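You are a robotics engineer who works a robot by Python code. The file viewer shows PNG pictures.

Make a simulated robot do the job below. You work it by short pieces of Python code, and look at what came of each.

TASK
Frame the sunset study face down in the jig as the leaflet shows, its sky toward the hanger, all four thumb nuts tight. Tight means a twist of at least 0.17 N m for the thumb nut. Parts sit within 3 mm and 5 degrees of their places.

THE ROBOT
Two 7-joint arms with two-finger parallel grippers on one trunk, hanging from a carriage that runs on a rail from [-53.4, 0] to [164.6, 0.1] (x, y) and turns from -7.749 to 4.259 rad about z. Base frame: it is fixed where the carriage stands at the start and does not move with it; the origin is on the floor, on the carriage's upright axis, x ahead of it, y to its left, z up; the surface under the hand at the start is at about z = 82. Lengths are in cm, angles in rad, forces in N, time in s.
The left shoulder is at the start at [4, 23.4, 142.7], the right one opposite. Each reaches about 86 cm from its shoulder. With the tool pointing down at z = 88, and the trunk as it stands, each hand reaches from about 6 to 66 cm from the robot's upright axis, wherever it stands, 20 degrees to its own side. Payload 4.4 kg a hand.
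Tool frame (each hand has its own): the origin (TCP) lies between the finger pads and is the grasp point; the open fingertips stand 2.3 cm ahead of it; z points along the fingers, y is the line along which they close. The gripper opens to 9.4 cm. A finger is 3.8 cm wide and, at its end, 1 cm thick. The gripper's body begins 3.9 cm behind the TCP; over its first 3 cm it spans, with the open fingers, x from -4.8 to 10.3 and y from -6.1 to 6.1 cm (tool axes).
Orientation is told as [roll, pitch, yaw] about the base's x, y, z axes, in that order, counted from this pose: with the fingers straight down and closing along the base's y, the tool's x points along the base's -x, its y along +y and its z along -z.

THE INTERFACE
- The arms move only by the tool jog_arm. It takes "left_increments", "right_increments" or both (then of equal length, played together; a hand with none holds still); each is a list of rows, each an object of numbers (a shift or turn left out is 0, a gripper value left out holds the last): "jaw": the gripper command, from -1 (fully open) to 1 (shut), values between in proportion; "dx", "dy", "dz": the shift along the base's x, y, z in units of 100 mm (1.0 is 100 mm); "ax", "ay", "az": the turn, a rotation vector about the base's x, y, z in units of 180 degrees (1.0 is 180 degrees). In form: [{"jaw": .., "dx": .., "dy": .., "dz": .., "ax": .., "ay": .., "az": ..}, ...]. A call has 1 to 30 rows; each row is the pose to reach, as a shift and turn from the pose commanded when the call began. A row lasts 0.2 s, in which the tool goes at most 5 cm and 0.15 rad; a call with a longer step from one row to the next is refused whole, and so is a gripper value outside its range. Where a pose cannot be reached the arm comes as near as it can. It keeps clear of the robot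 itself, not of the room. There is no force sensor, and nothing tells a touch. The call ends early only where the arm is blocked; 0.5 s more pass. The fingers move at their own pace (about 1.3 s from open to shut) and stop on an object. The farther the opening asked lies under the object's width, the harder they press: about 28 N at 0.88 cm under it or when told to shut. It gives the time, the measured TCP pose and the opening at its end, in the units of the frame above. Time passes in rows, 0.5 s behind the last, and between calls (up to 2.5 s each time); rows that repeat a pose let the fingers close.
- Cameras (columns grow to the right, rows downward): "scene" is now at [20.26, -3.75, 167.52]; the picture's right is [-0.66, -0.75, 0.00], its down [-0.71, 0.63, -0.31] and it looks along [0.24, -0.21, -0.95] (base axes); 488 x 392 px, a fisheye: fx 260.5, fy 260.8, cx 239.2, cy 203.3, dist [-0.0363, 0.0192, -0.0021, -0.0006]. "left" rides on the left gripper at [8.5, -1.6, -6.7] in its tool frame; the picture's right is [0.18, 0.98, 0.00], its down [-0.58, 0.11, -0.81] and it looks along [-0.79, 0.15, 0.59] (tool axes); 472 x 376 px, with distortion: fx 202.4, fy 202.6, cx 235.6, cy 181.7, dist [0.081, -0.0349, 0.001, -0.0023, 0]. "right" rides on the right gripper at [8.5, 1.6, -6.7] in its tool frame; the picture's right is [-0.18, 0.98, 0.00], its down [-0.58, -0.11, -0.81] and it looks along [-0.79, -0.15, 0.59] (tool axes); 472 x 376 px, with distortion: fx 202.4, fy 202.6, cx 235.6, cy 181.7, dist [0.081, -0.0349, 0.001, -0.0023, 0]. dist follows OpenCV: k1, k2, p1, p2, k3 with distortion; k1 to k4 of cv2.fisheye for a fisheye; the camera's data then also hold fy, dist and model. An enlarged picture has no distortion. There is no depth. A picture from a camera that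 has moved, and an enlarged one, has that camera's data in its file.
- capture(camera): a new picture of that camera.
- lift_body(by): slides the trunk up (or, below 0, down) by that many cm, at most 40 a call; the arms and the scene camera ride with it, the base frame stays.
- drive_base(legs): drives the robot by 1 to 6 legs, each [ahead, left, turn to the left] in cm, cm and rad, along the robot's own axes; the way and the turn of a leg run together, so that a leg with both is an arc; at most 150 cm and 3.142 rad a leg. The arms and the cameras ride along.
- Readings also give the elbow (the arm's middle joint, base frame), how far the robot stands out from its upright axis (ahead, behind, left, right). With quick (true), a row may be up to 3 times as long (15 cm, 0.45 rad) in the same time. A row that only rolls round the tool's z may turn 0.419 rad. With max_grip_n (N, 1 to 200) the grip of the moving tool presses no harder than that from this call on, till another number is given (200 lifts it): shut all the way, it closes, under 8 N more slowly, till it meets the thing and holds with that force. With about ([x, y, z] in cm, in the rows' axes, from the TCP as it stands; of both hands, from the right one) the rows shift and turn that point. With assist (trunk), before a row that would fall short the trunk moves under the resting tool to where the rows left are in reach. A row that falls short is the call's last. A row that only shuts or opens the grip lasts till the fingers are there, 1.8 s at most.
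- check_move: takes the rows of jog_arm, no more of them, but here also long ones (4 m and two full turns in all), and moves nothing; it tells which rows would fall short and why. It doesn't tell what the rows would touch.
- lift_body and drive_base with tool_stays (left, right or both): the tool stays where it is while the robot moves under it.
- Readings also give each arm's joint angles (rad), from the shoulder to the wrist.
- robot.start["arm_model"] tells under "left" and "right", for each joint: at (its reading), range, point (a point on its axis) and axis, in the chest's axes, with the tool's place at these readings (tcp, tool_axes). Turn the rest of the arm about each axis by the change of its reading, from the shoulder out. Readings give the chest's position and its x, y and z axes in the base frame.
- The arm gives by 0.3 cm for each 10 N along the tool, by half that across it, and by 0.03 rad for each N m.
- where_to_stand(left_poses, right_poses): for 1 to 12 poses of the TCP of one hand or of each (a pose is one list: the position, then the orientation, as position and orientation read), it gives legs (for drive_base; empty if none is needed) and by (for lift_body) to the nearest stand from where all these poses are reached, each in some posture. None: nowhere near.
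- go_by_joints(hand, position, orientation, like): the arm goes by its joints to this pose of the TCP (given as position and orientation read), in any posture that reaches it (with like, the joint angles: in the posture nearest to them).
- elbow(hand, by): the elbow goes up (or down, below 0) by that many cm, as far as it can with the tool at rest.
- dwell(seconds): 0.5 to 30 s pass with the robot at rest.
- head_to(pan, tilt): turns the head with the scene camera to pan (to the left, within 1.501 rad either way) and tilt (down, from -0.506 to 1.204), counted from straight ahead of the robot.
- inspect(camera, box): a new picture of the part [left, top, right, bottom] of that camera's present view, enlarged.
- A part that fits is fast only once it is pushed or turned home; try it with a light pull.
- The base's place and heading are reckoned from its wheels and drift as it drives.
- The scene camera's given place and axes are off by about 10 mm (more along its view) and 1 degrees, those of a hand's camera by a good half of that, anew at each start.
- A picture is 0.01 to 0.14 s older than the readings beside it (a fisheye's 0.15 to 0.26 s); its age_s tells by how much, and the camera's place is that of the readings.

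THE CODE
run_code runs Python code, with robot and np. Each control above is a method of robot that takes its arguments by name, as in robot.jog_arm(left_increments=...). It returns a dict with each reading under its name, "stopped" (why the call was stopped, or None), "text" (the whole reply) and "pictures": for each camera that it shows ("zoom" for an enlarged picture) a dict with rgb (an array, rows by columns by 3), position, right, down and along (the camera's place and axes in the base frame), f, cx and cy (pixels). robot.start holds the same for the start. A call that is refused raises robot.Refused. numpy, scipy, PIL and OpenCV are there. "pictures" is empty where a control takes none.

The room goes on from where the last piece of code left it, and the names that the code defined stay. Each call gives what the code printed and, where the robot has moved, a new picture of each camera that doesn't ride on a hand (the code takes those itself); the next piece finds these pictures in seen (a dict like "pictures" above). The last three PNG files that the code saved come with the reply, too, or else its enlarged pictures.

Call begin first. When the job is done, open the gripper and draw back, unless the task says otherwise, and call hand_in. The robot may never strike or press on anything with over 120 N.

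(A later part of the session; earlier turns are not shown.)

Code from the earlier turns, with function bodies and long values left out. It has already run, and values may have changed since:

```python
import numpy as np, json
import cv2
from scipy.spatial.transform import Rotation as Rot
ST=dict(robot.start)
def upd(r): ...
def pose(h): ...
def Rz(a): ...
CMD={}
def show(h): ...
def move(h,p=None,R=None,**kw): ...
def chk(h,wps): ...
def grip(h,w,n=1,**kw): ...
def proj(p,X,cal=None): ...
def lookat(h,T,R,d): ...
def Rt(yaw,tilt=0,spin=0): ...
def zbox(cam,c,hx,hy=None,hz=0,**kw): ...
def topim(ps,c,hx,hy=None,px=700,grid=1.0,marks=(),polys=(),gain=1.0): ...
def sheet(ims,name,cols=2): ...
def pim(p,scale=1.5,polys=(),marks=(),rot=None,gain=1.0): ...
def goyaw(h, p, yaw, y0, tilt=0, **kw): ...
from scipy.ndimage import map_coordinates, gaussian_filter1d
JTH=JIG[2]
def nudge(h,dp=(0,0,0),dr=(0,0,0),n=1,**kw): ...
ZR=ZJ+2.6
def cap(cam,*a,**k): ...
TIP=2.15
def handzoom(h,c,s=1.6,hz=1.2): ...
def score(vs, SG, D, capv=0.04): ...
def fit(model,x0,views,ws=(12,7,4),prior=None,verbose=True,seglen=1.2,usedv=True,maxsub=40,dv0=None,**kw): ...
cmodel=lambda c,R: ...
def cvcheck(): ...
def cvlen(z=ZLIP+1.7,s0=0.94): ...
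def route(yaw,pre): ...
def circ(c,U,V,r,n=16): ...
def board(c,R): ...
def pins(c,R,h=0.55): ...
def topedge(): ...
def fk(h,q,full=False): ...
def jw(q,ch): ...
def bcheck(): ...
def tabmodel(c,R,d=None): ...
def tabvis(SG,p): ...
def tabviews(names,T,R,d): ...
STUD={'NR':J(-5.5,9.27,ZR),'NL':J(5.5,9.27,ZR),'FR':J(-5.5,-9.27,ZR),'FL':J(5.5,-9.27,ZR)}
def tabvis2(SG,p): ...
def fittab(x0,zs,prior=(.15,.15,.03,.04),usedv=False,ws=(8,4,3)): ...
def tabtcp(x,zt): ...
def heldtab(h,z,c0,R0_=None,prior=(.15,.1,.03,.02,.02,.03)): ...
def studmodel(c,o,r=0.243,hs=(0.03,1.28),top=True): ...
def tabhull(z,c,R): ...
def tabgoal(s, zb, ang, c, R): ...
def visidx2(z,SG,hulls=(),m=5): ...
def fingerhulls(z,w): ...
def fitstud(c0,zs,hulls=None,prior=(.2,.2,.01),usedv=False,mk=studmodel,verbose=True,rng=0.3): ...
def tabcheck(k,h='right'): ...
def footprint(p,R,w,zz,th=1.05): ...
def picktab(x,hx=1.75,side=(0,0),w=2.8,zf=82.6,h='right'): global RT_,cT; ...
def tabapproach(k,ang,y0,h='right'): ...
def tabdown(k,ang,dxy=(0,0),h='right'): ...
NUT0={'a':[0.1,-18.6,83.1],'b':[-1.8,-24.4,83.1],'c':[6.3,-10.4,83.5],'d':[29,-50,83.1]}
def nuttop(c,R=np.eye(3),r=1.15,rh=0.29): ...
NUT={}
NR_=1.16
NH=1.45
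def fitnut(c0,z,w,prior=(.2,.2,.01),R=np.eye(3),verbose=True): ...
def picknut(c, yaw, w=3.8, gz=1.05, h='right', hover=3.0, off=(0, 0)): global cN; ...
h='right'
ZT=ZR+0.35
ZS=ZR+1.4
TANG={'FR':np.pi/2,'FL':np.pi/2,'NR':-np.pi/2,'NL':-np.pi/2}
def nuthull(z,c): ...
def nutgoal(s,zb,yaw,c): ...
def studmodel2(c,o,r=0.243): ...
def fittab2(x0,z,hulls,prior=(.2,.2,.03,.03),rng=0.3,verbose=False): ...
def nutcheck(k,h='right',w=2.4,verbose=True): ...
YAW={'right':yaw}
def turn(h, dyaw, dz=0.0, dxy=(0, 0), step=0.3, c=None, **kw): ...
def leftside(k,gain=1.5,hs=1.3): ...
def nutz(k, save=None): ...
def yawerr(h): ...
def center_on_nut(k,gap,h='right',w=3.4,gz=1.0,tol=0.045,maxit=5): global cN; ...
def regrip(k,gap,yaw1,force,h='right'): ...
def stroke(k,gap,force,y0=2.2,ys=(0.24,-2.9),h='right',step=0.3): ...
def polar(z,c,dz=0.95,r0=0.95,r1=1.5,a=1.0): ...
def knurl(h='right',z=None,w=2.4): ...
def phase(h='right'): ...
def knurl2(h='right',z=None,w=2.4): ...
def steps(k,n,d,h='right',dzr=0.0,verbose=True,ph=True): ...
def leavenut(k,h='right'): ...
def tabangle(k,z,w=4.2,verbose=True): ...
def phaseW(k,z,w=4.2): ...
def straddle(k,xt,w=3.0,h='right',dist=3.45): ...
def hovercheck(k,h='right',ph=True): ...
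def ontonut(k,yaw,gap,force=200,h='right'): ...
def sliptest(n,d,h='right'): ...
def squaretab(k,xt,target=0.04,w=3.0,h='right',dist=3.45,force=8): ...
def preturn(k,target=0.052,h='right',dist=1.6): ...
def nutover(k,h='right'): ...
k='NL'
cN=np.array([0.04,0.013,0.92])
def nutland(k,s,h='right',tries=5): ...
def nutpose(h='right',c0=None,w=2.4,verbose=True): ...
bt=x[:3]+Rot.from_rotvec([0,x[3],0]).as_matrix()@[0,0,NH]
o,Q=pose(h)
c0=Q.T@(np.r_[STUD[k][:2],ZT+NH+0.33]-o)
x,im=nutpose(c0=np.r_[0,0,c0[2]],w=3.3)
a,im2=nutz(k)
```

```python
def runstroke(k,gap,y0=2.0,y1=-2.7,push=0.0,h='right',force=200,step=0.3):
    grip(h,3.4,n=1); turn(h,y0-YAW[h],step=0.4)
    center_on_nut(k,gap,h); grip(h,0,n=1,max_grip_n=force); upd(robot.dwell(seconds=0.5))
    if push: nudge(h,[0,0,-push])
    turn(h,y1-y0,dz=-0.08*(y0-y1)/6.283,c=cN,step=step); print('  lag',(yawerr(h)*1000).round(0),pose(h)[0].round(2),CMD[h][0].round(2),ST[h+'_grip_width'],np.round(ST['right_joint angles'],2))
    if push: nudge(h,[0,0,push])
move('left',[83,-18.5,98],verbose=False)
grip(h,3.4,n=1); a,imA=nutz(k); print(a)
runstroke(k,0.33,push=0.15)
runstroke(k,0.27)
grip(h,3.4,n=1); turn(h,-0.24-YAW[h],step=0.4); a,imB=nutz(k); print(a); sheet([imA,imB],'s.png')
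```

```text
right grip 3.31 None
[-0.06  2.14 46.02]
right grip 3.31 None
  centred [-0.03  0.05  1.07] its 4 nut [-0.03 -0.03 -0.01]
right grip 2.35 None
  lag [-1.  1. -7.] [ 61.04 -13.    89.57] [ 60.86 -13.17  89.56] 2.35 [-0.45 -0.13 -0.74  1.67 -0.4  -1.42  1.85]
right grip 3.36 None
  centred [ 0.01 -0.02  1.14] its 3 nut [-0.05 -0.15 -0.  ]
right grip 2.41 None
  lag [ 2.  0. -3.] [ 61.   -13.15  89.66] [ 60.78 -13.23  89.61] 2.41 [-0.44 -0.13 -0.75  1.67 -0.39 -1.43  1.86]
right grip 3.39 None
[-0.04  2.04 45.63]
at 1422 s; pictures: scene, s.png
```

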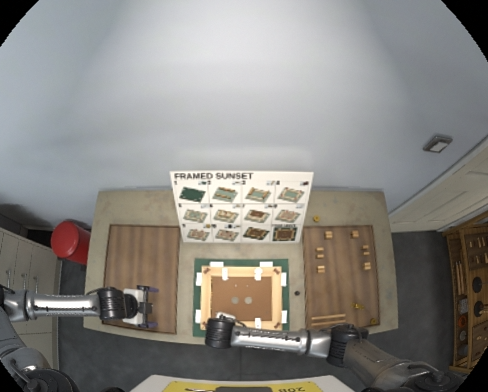

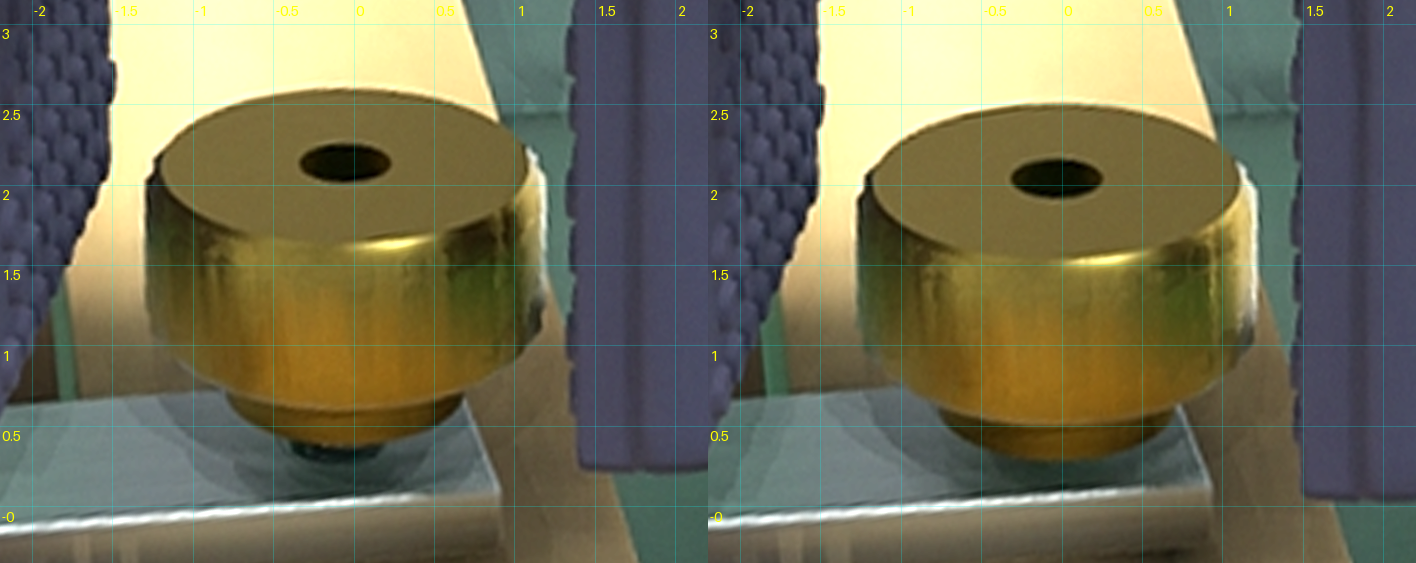

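```python
runstroke(k,0.21); runstroke(k,0.15); o_=sliptest(2,-0.1)
if o_[:,0].mean()<0.03:
    runstroke(k,0.09); o_=sliptest(2,-0.1)
grip(h,3.4,n=1); x,im=hovercheck(k); a,imB=nutz(k); print(a); sheet([im,imB],'s.png')
```

```text
right grip 3.39 None
  centred [ 0.02 -0.04  1.09] its 2 nut [ 0.01 -0.1  -0.01]
right grip 2.36 None
  lag [ 3. -4. -0.] [ 61.18 -13.19  89.64] [ 60.84 -13.22  89.53] 2.36 [-0.44 -0.13 -0.75  1.66 -0.39 -1.42  1.86]
right grip 3.37 None
  centred [-0.06  0.02  1.09] its 2 nut [0.01 0.05 0.01]
right grip 2.37 None
  lag [ 1.  1. -0.] [ 61.06 -13.1   89.45] [ 60.92 -13.19  89.44] 2.37 [-0.45 -0.14 -0.74  1.67 -0.4  -1.42  1.85]
yaw -2.90 slip [0. 0.] lag [-2.  1.] w [2.37 2.37] c [-0.06  0.01  1.09]
right grip 3.37 None
  centred [ 0.04 -0.04  1.1 ] its 3 nut [-0.03 -0.11 -0.02]
right grip 2.35 None
  lag [ 5. -5. -2.] [ 61.   -13.35  89.56] [ 60.79 -13.28  89.42] 2.34 [-0.4  -0.09 -0.79  1.67 -0.34 -1.44  1.91]
yaw -2.90 slip [ 0.   -0.01] lag [-0. -1.] w [2.34 2.34] c [0.03 0.03 1.11]
right grip 3.44 None
right grip 4.22 None
NL tab deg 2.6 hole-nut [ 0.05 -0.  ] nut [ 61.03 -13.32  88.33]
nut phase deg 5.2 q 0.66
[-0.14  1.79 49.49]
at 1467 s; pictures: scene, s.png
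```

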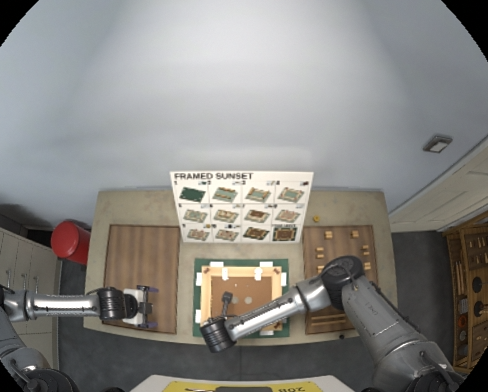

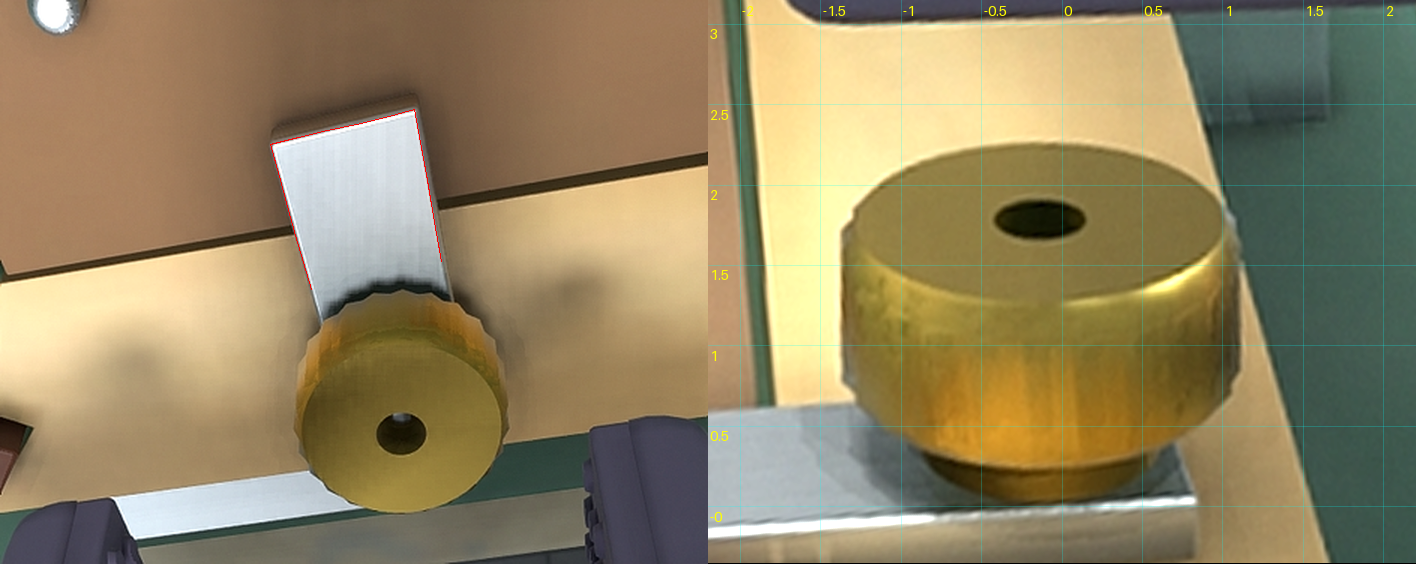

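```python
def tighten(k,d,step=0.22,gap=0.02,y0=None,nt=3):
    ontonut(k,(1.2 if y0 is None else y0),gap); turn(h,-d,dz=-gap,c=cN,step=step); print('lag',(yawerr(h)*1000).round(0)); o_=sliptest(nt,-0.1); grip(h,3.4,n=1)
    x,im=hovercheck(k); return o_,np.degrees(x[3]-TANG[k]-JTH),im
o_,ta,im=tighten(k,3.3,gap=0.03,y0=1.57); im.save('s.png')
```

```text
right grip 3.42 None
  centred [-0.08 -0.    1.21] its 4 nut [ 0.01 -0.16  0.02]
right grip 2.36 None
lag [7. 3. 8.]
yaw -2.03 slip [0.09 0.08 0.12] lag [4. 1. 2.] w [2.38 2.38 2.36] c [-0.15  0.02  1.21]
right grip 3.37 None
right grip 4.16 None
NL tab deg 0.8 hole-nut [0.04 0.01] nut [ 60.92 -13.36  88.33]
nut phase deg 11.3 q 0.72
at 1489 s; pictures: scene, s.png
```

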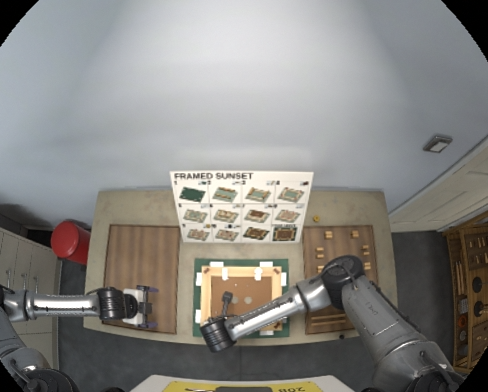

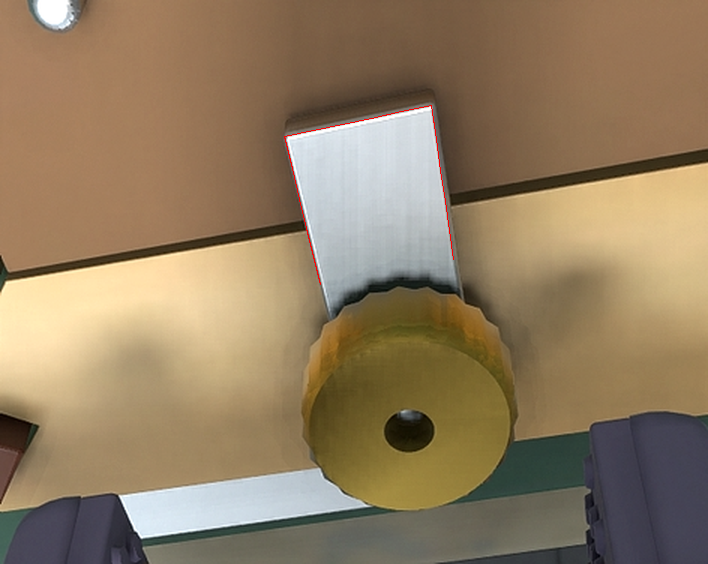

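```python
o_,ta,im=tighten(k,2.0,step=0.27,gap=0.0,y0=1.57,nt=6)
move(h,np.r_[CMD[h][0][:2],97],verbose=False)
goyaw(h,[30,-30,97],-1.0,YAW[h],verbose=False); YAW[h]=-1.0
for yaw,tilt in ((-1.3,0.25),(0.0,0.1)):
    R=Rt(yaw,tilt); print(lookat(h,NUT0['d'],R,17).round(1))
print(chk(h,[(lookat(h,NUT0['d'],Rt(-1.3,0.25),17),Rt(-1.3,0.25))]))
zz=zbox('scene',[30,-48,83],8,8); sheet([im,topim([zz],[30,-48,82.2],8,px=564)],'s.png')
```

```text
right grip 3.36 None
  centred [-0.03  0.03  1.19] its 1 nut [-0.13 -0.2  -0.02]
right grip 2.32 None
lag [ 2.  2. -4.]
yaw -1.03 slip [0.11 0.08 0.1  0.1  0.09 0.08] lag [-4.  4.  9.  5.  4.  7.] w [2.36 2.36 2.35 2.36 2.36 2.37] c [-0.01  0.02  1.19]
right grip 3.4 None
right grip 4.2 None
NL tab deg -0.4 hole-nut [0.05 0.03] nut [ 61.06 -13.36  88.33]
nut phase deg 14.5 q 0.68
[ 28.5 -48.9  91.5]
[ 29.  -50.2  91.6]
every row is in reach
{'stopped': None, 'text': 'every row is in reach', 'every row is in reach': '', 'pictures': {}}
at 1511 s; pictures: scene, s.png
```

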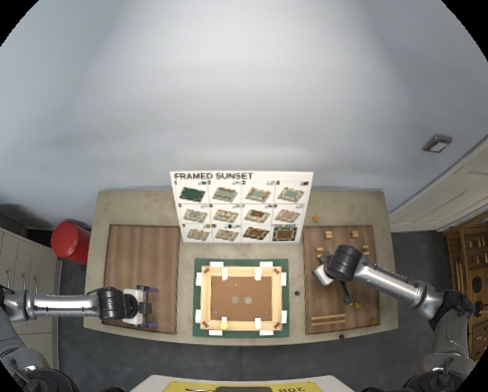

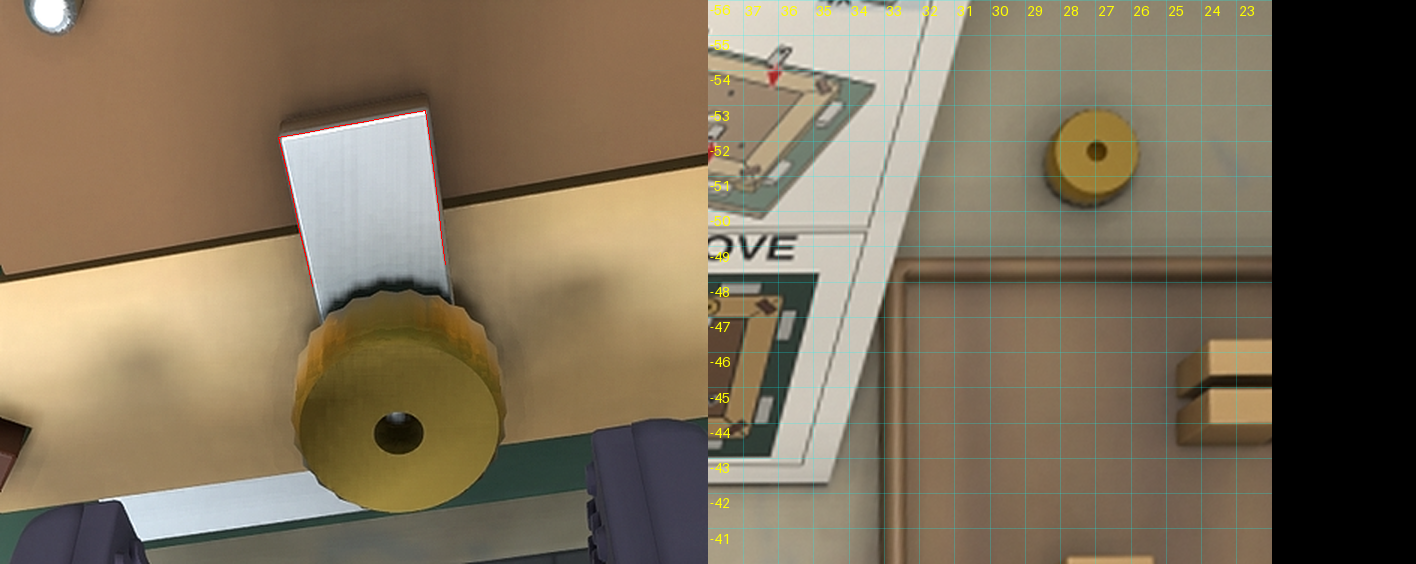

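```python
R=Rt(-1.4,0.45); move(h,[24,-36,96],R,verbose=False); YAW[h]=-1.4; upd(robot.dwell(seconds=0.5))
b=cap(h); z1=zbox(h,[29,-54,84],8,6,3,base=b); zn=zbox(h,[27.3,-51.2,83.2],2,2,1,base=b)
zs=zbox('scene',[28,-58,86],12,10,4)
o,Q=pose(h); zl=zbox('left',o+[0,0,8],9,9,11)
sheet([pim(b,1.5,rot=True),pim(z1,1.5,rot=True),pim(zs,1.15),pim(zl,1.5,rot=True)],'s.png')
sheet([topim([zs],[28,-56,82.15],10,px=700,grid=2),topim([z1],[28,-56,82.15],10,px=700,grid=2)],'s2.png')
```

```text
at 1513 s; pictures: scene, s.png, s2.png
```

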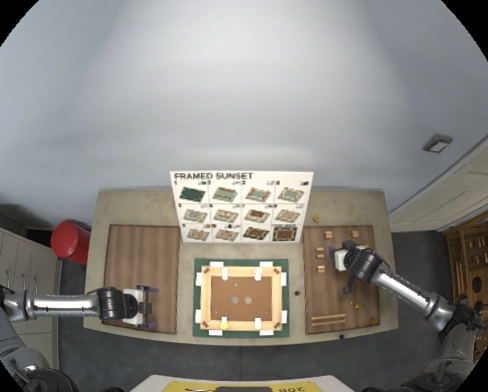

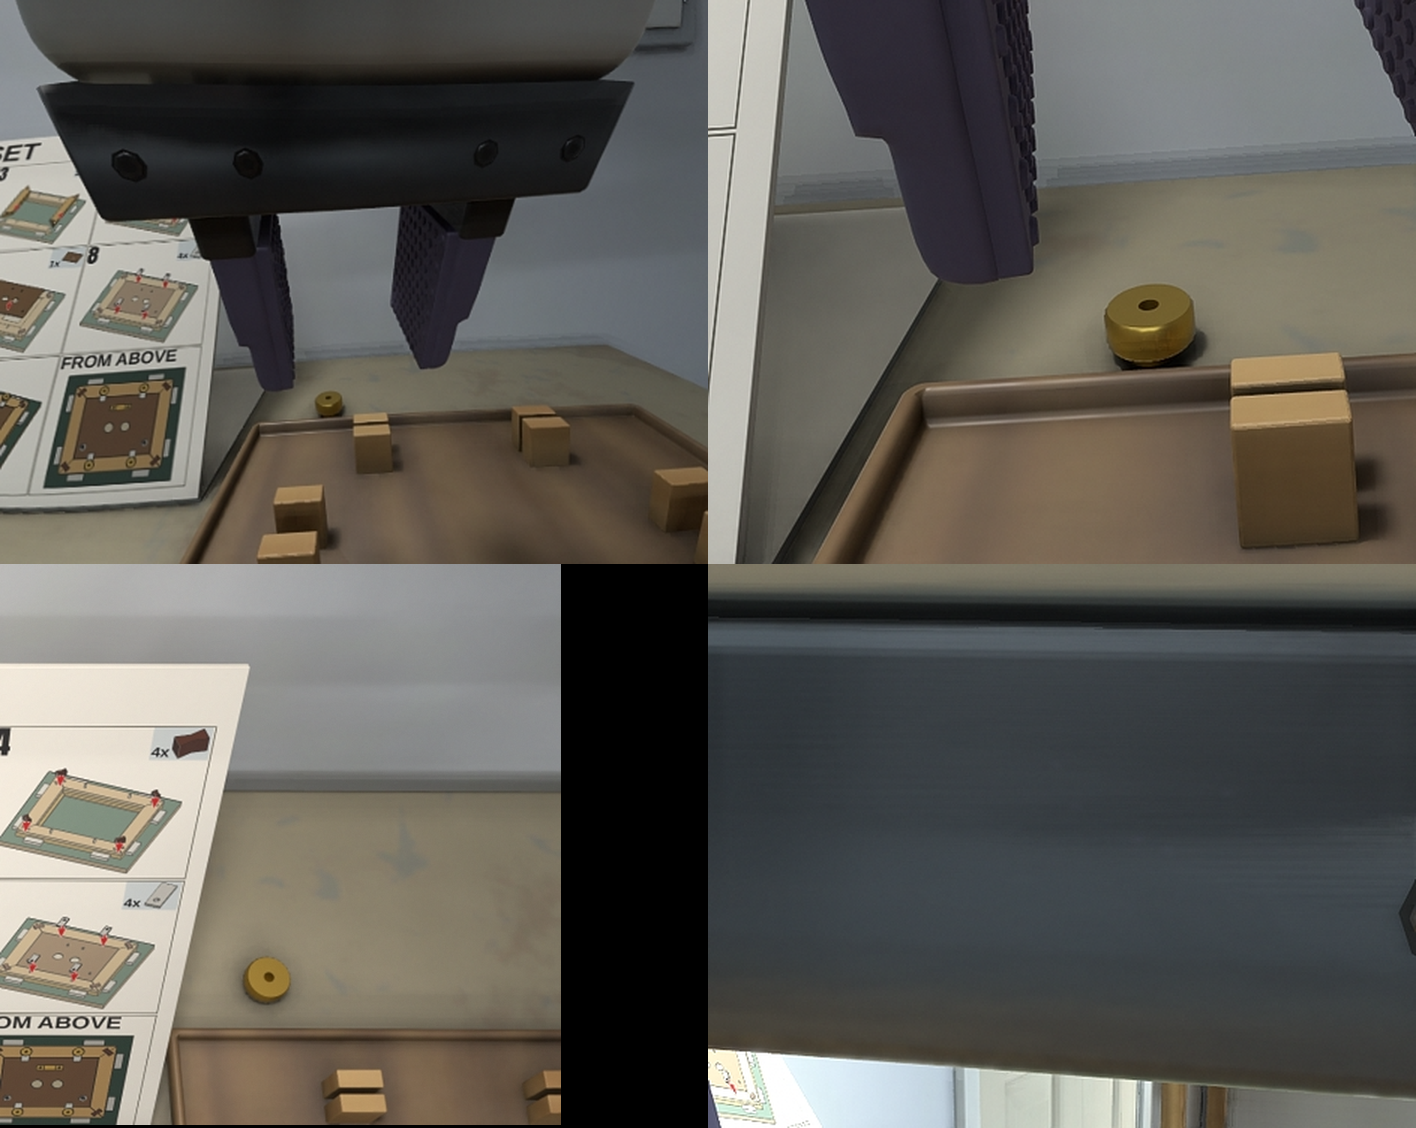

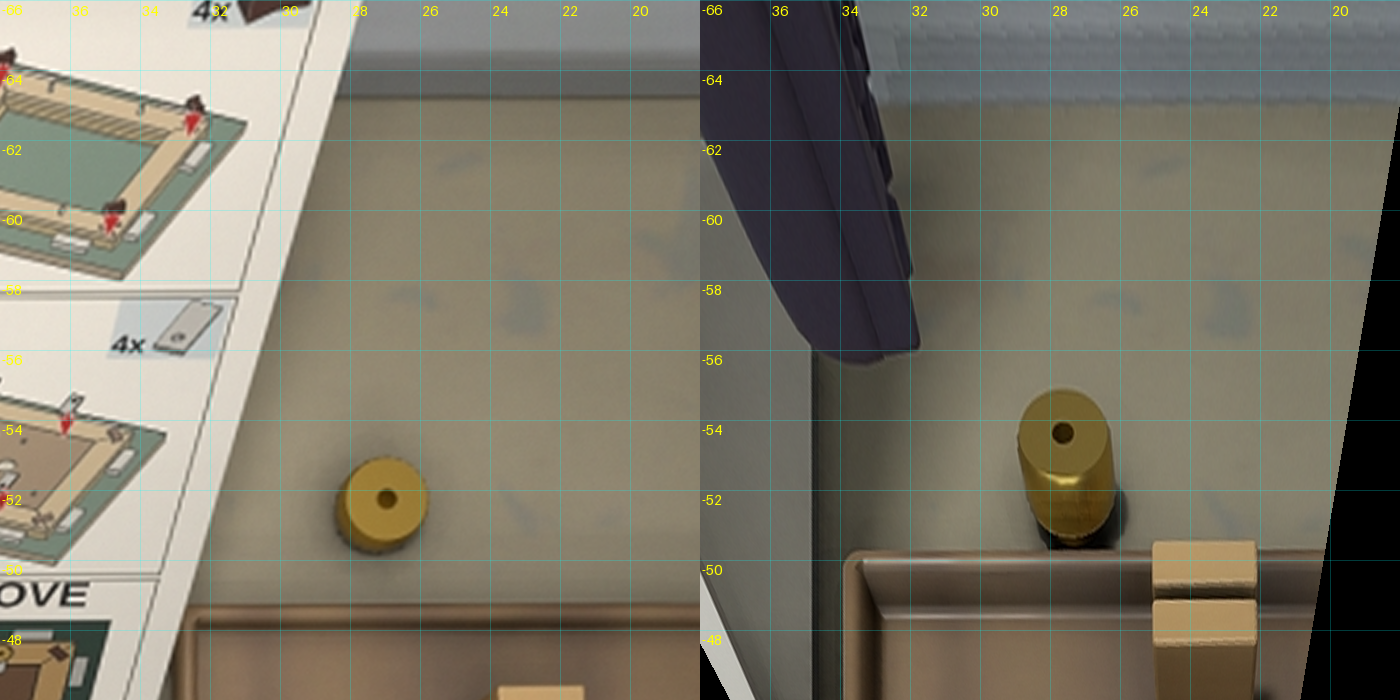

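```python
move(h,[24,-40,95],Rt(-0.7,0.1),verbose=False); move(h,[25,-47,93],Rt(0,0),verbose=False); YAW[h]=0.0
grip(h,3.2,n=1); c=np.array([27.3,-51.2,83.58])
move(h,[27.2,-50.5,89.5],Rt(0),verbose=False,step=1.5); upd(robot.dwell(seconds=0.5)); show(h)
z=zbox(h,c+[0,0.8,-0.5],3,3,1); x,im=fitnut(c,z,3.2); NUT['d']=x.copy()
sheet([im,topim([z],[27.3,-50.3,83.3],3.5,px=564,grid=0.5,polys=footprint(x-[0,0.15,0],Rt(0),3.2,83.3))],'s.png')
```

```text
right grip 3.2 None
right p [ 27.55 -50.63  89.7 ] o [ 0.    -0.001  0.003] w 3.2 q [ 0.74  0.58 -1.37  1.1   1.03 -1.04 -0.97] t 1519.6
fit n 36 med 0.18 p90 0.41 [ 27.381 -51.262  83.579]
at 1520 s; pictures: scene, s.png
```

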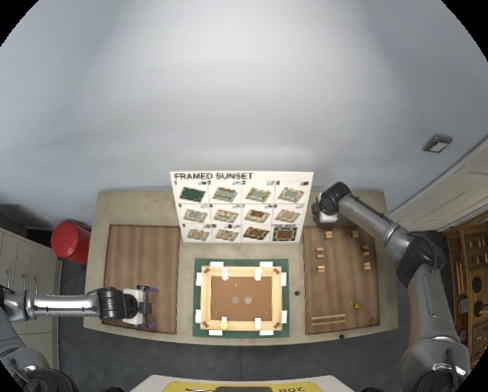

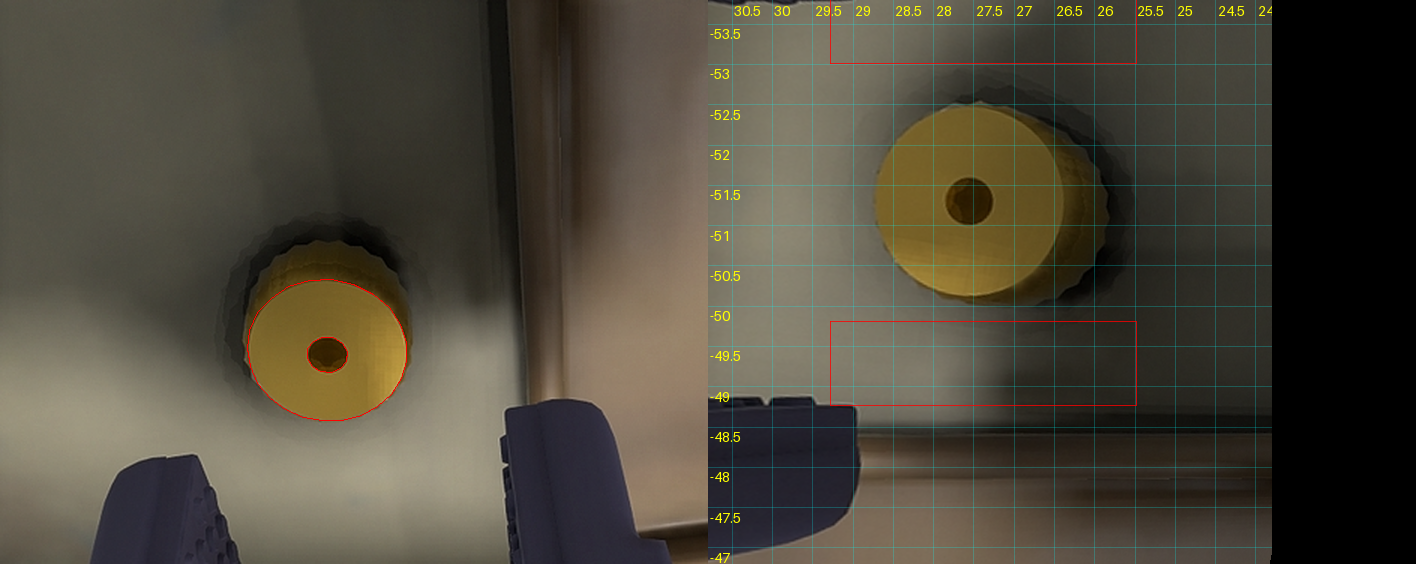

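```python
ims=picknut(NUT['d'],0.0,w=3.3,off=(0,-0.15)); sheet(ims,'s0.png')
assert 2.25<ST['right_grip_width']<2.5
x,_=nutpose(); print('tilt',np.degrees(x[3]).round(1))
move(h,[26,-49,95],verbose=False); move(h,[26,-33,96.5],verbose=False)
k='FL'; s=nutover(k)
```

```text
right grip 3.31 None
fit n 35 med 0.56 p90 0.79 [ 27.335 -51.245  83.571]
seen [-0.05  0.02 -0.01]
in hand [ 0.14 -0.01  1.08]
in hand [-0.01  0.01  1.1 ]
right grip 2.39 None
right p [ 27.16 -51.34  84.69] o [-0.002  0.     0.003] w 2.39 q [ 0.71  0.44 -1.34  0.8   1.08 -0.93 -1.13] t 1528.7
fit n 25 med 0.46 p90 0.79 [ 27.291 -51.489  83.552]
held [-0.024  0.027  1.097]
fit n 26 med 0.38 p90 0.7 [ 27.218 -51.461  87.662]
lifted [-0.035  0.026  1.106] 2.39
fit n 26 med 0.09 p90 0.2 [-0.031  0.028  1.103  0.009]
tilt 0.5
right at [ 61.02 -31.66  92.29] err [ 0.06 -0.   -0.01] [ 0.004   0.003  -0.0012] bias [-0.25 -0.11 -0.13]
fit n 20 med 0.57 p90 1.07 [ 61.124 -31.719  86.885   1.63 ]
fit n 13 med 0.32 p90 0.91 [ 61.119 -31.649  86.531]
stud [ 0.07 -0.01  0.  ] stud-hole [-0.006  0.07 ]
at 1539 s; pictures: scene, s0.png, s.png
```

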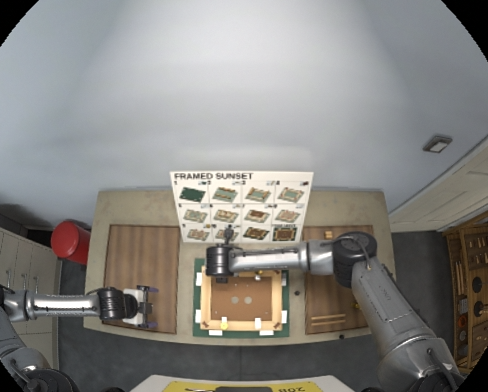

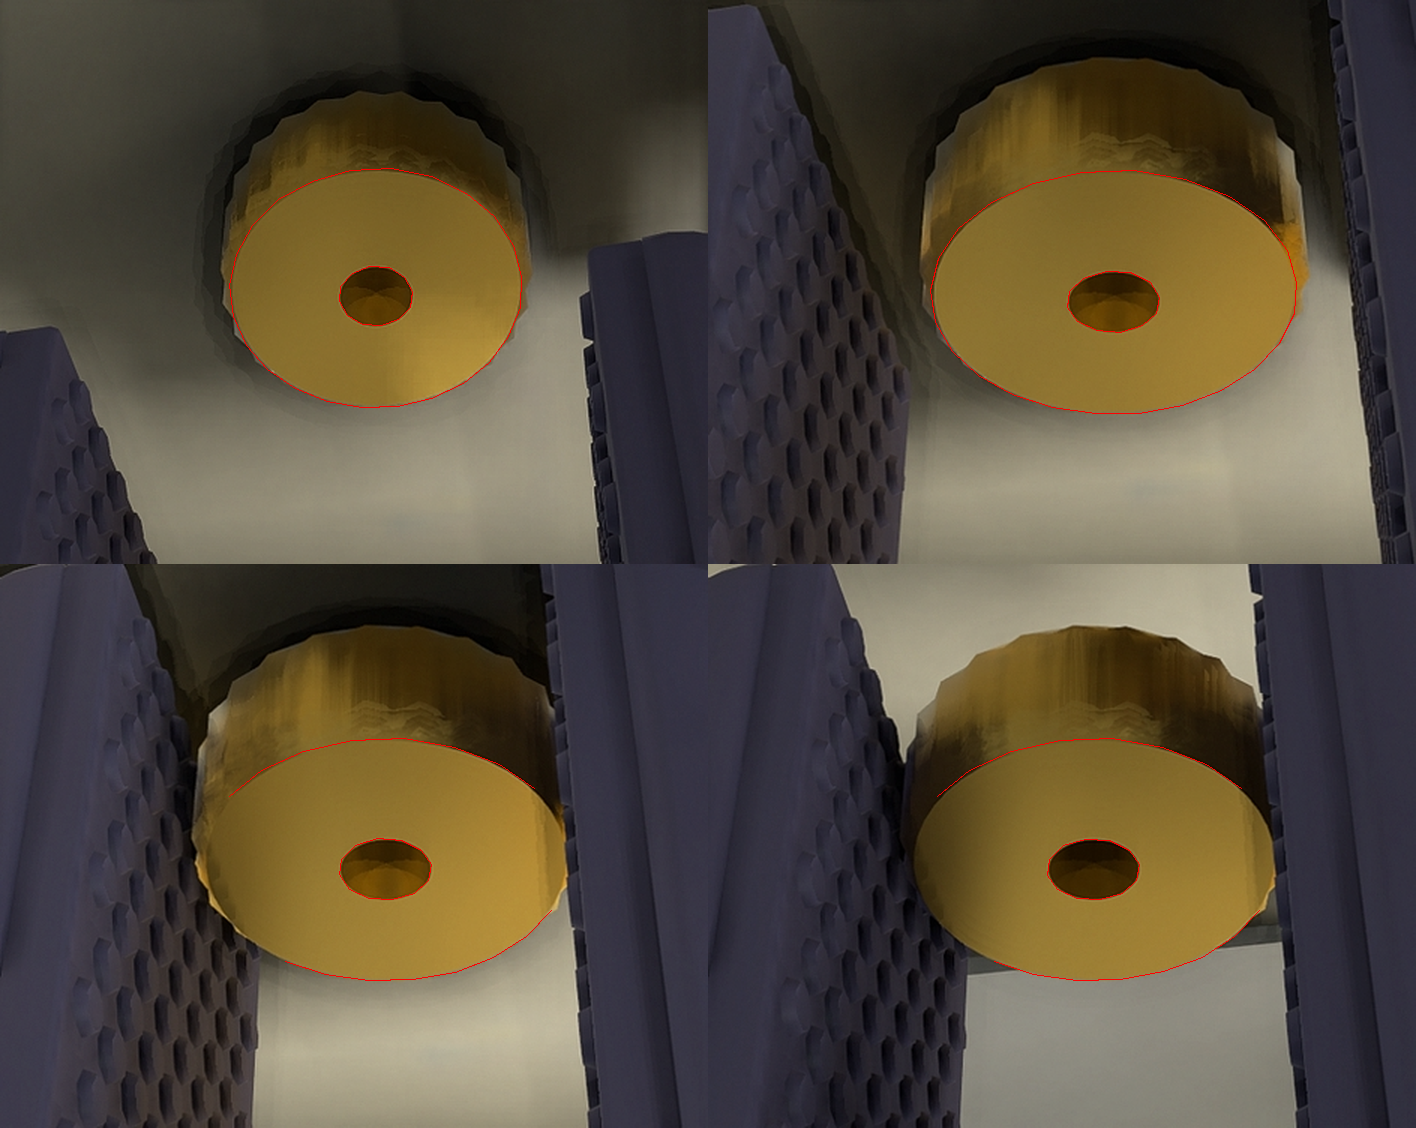

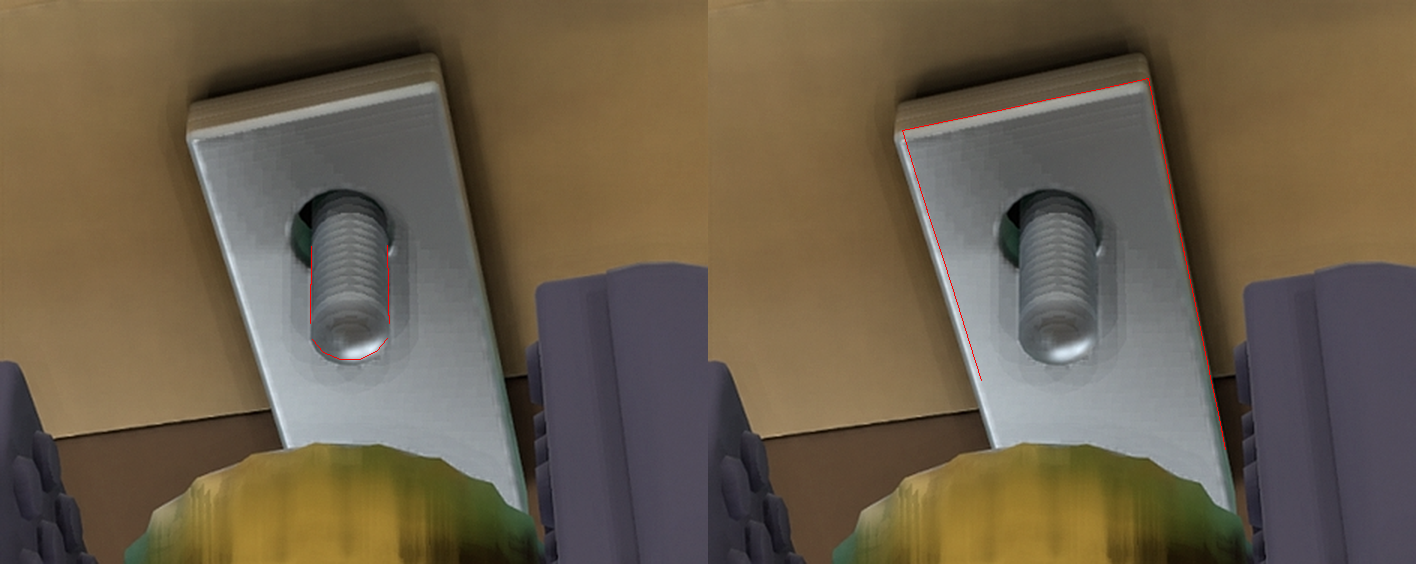

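```python
def nutland(k,s,h='right',tries=5,push=0.26):
    p,R=nutgoal(s,ZS+0.22,YAW[h],cN); nudge(h,p-pose(h)[0],n=4); ims=[]
    for t in range(tries):
        for i in range(6):
            e,im=nutcheck(k,verbose=False)
            if np.hypot(*e[:2])<0.06: break
            nudge(h,[e[0]*0.6,e[1]*0.6,0])
        print('over',e.round(2))
        dz=(e[2]+ZS-(pose(h)[0][2]-cN[2]-NH))/2-push
        nudge(h,[0,0,dz],n=4); e,im=nutcheck(k); d2=ZS-(pose(h)[0][2]-cN[2]-NH)
        x,_=nutpose(verbose=False); print('  depth by pose',round(d2,2),'nut',x.round(2))
        d=(e[2]+d2)/2
        if abs(x[3])>0.06: return False,im
        if d>0.15 and np.hypot(*e[:2])<0.16: print('entered'); return True,im
        nudge(h,[0,0,-dz],n=2)
    return False,im
ok,im=nutland(k,s); ims=[im]
if ok:
    nudge(h,[0,0,-0.3],n=3); x,im=nutpose(); ims.append(im); print('depth',round(ZS-(pose(h)[0][2]-cN[2]-NH),2),CMD[h][0].round(2),pose(h)[0].round(2))
sheet(ims,'s.png')
```

```text
over [-0.04  0.   -0.05]
e [-0.004 -0.132  0.018] tab [-0.186 -0.012 -0.    -0.001]
  depth by pose 0.18 nut [-0.03  0.03  1.11  0.01]
over [-0.04  0.03 -0.06]
e [0.067 0.069 0.17 ] tab [-0.129  0.036  0.002 -0.002]
  depth by pose 0.15 nut [-0.03  0.03  1.11  0.01]
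entered
fit n 26 med 0.12 p90 0.3 [-0.036  0.027  1.107  0.009]
depth 0.5 [ 60.83 -31.66  89.88] [ 61.09 -31.78  89.98]
at 1546 s; pictures: scene, s.png
```

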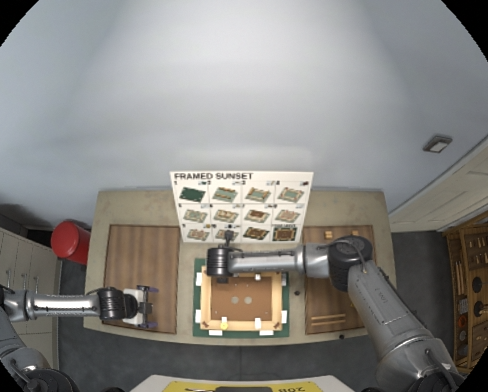

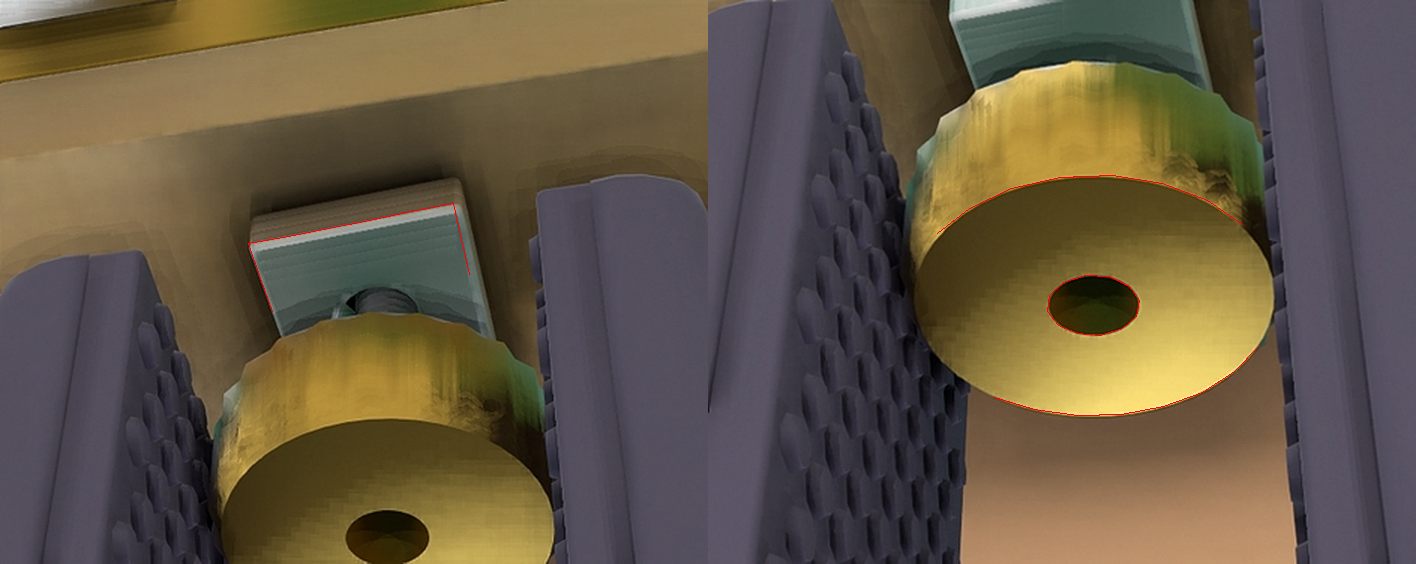

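```python
nudge(h,[0.05,0,-0.15],n=2); grip(h,3.4,n=1); turn(h,0.35-YAW[h],step=0.4); a,imA=nutz(k); print(a)
def rundown(k):
    runstroke(k,0.33,push=0.15); runstroke(k,0.27); runstroke(k,0.21); runstroke(k,0.15); o_=sliptest(2,-0.1)
    if o_[:,0].mean()<0.03:
        runstroke(k,0.09); o_=sliptest(2,-0.1)
    grip(h,3.4,n=1); x,im=hovercheck(k); a,imB=nutz(k); print(a); return [im,imB]
ims=rundown(k); sheet([imA]+ims,'s.png')
```

```text
right grip 3.38 None
[ 0.01  2.05 48.44]
right grip 3.38 None
  centred [0.02 0.02 1.11] its 2 nut [ 0.09  0.03 -0.01]
right grip 2.4 None
  lag [10. -7. -9.] [ 61.14 -31.53  89.65] [ 60.76 -31.79  89.5 ] 2.4 [ 0.02 -0.16 -0.68  1.39 -0.1  -1.5   1.83]
right grip 3.4 None
  centred [-0.02 -0.01  1.15] its 3 nut [-0.09  0.04 -0.  ]
right grip 2.35 None
  lag [ 2. -2. -8.] [ 60.84 -31.58  89.61] [ 60.67 -31.59  89.54] 2.35 [ 0.02 -0.16 -0.68  1.39 -0.11 -1.5   1.83]
right grip 3.35 None
  centred [ 0.   -0.02  1.14] its 0 nut [-0.17  0.09 -0.  ]
right grip 2.42 None
  lag [ 3.  0. -2.] [ 60.83 -31.55  89.6 ] [ 60.67 -31.6   89.48] 2.39 [ 0.02 -0.15 -0.69  1.39 -0.1  -1.5   1.84]
right grip 3.35 None
  centred [0.05 0.   1.01] its 0 nut [-0.06  0.03 -0.02]
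right grip 2.32 None
  lag [  5.   1. -10.] [ 60.99 -31.64  89.33] [ 60.64 -31.67  89.42] 2.37 [ 0.03 -0.15 -0.7   1.38 -0.1  -1.5   1.84]
yaw -2.90 slip [ 0.02 -0.02] lag [-4. -1.] w [2.37 2.37] c [0.15 0.04 1.03]
right grip 3.31 None
  centred [0.04 0.03 1.07] its 1 nut [-0.04  0.03 -0.02]
right grip 2.37 None
  lag [  6.   1. -11.] [ 60.85 -31.66  89.5 ] [ 60.65 -31.68  89.3 ] 2.37 [ 0.05 -0.12 -0.74  1.38 -0.05 -1.5   1.89]
yaw -2.90 slip [0.   0.01] lag [ 0. -4.] w [2.37 2.37] c [0.03 0.02 1.08]
right grip 3.39 None
right grip 4.21 None
FL tab deg 0.5 hole-nut [-0.07 -0.1 ] nut [ 60.9  -31.62  88.33]
nut phase deg 7.5 q 0.8
[ 0.04  1.79 46.64]
at 1606 s; pictures: scene, s.png
```

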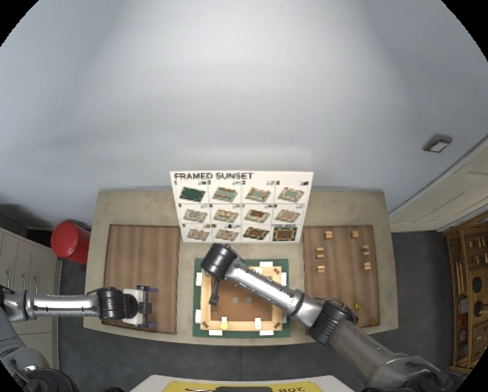

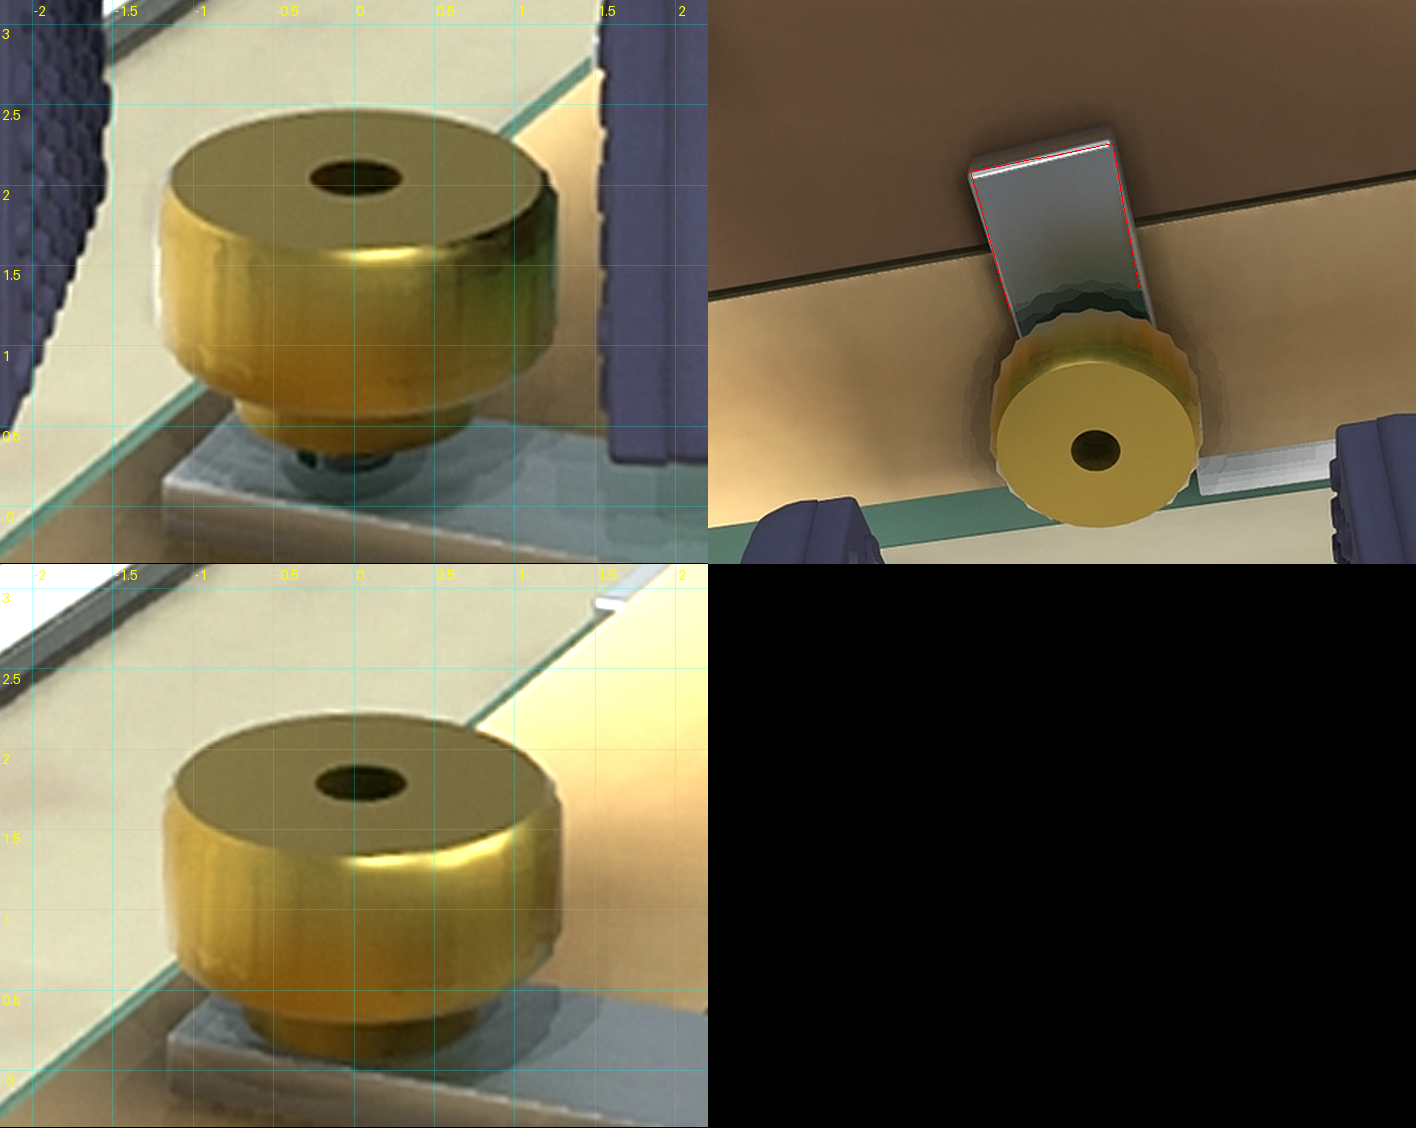

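```python
def edgedir(z,A,d,L,zz,hw=0.25,rng=0.25):
    # direction of the sharpest straight edges about the segment A + t d (|t|<L/2), on the plane z=zz
    im=np.asarray(z['rgb']).astype(np.float32); best=[]; t=np.linspace(-L/2,L/2,40); off=np.arange(-hw,hw,0.008); das=np.arange(-rng,rng,0.003)
    for da in das:
        u=Rz(da)@d; n=np.cross([0,0,1],u); X=np.r_[A[:2],zz]+t[:,None,None]*u+off[None,:,None]*n; q=proj(z,X)
        pr=cv2.remap(im,q[...,0].astype(np.float32),q[...,1].astype(np.float32),cv2.INTER_LINEAR).mean(0)
        best.append((np.diff(pr,axis=0)**2).sum())
    best=gaussian_filter1d(np.array(best),2); return das[np.argmax(best)]
def tabangle2(k,z,x):
    R=Rz(x[3]); c=x[:3]; a=x[3]-TANG[k]
    r=[a+edgedir(z,c+R@[2.2,s*0.75,0],R[:,0],0.9,ZT,rng=0.1) for s in (-1,1)]+[a+edgedir(z,c+R@[2.77,0,0],R[:,1],1.2,ZT,rng=0.1)]
    R0_=Rz(TANG[k]); rail=np.mean([edgedir(z,c+R0_@[1.72,s*2.2,0],R0_[:,1],1.8,ZR,hw=0.35,rng=0.05) for s in (-1,1)])
    print(k,'edges deg',np.degrees(r).round(1),'rail',np.degrees(rail).round(1),'-> tab vs rail',np.degrees(np.mean(r)-rail).round(1)); return np.degrees(np.mean(r)-rail)
def hovercheck(k,h='right',ph=True):
    y=-TANG[k]; p=np.r_[STUD[k][:2],ZT+NH+1.15+3.5]
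    move(h,np.r_[CMD[h][0][:2],p[2]],verbose=False,step=1.0); grip(h,4.2,n=1)
    goyaw(h,p,y,YAW[h],verbose=False,rstep=0.15); YAW[h]=y; upd(robot.dwell(seconds=0.5))
    z=zbox(h,STUD[k]+Rz(TANG[k])@[1,0,0.6],2.3,2.3,0.8)
    x,im=tabangle(k,z); tabangle2(k,z,x)
    if ph: phaseW(k,z)
    return x,im
z=zbox(h,STUD[k]+Rz(TANG[k])@[1,0,0.6],2.3,2.3,0.8); x,im=tabangle(k,z); ta=tabangle2(k,z,x)
if ta>1.0:
    o_,ta,im=tighten(k,3.3,gap=0.03,y0=1.2)
im.save('s.png')
```

```text
FL tab deg 0.4 hole-nut [-0.07 -0.1 ] nut [ 60.9  -31.62  88.33]
FL edges deg [3.3 2.9 2.9] rail -0.1 -> tab vs rail 3.2
right grip 3.36 None
  centred [0.05 0.08 1.08] its 4 nut [-0.19  0.01 -0.02]
right grip 2.4 None
lag [ 3. -1.  5.]
yaw -2.40 slip [0.08 0.08 0.1 ] lag [3. 5. 1.] w [2.38 2.37 2.38] c [0.3  0.04 1.1 ]
right grip 3.42 None
right grip 4.15 None
FL tab deg 1.2 hole-nut [-0.   -0.12] nut [ 60.96 -31.64  88.33]
FL edges deg [1.5 1.1 1.1] rail -0.1 -> tab vs rail 1.3
nut phase deg 1.2 q 0.8
at 1623 s; pictures: scene, s.png
```

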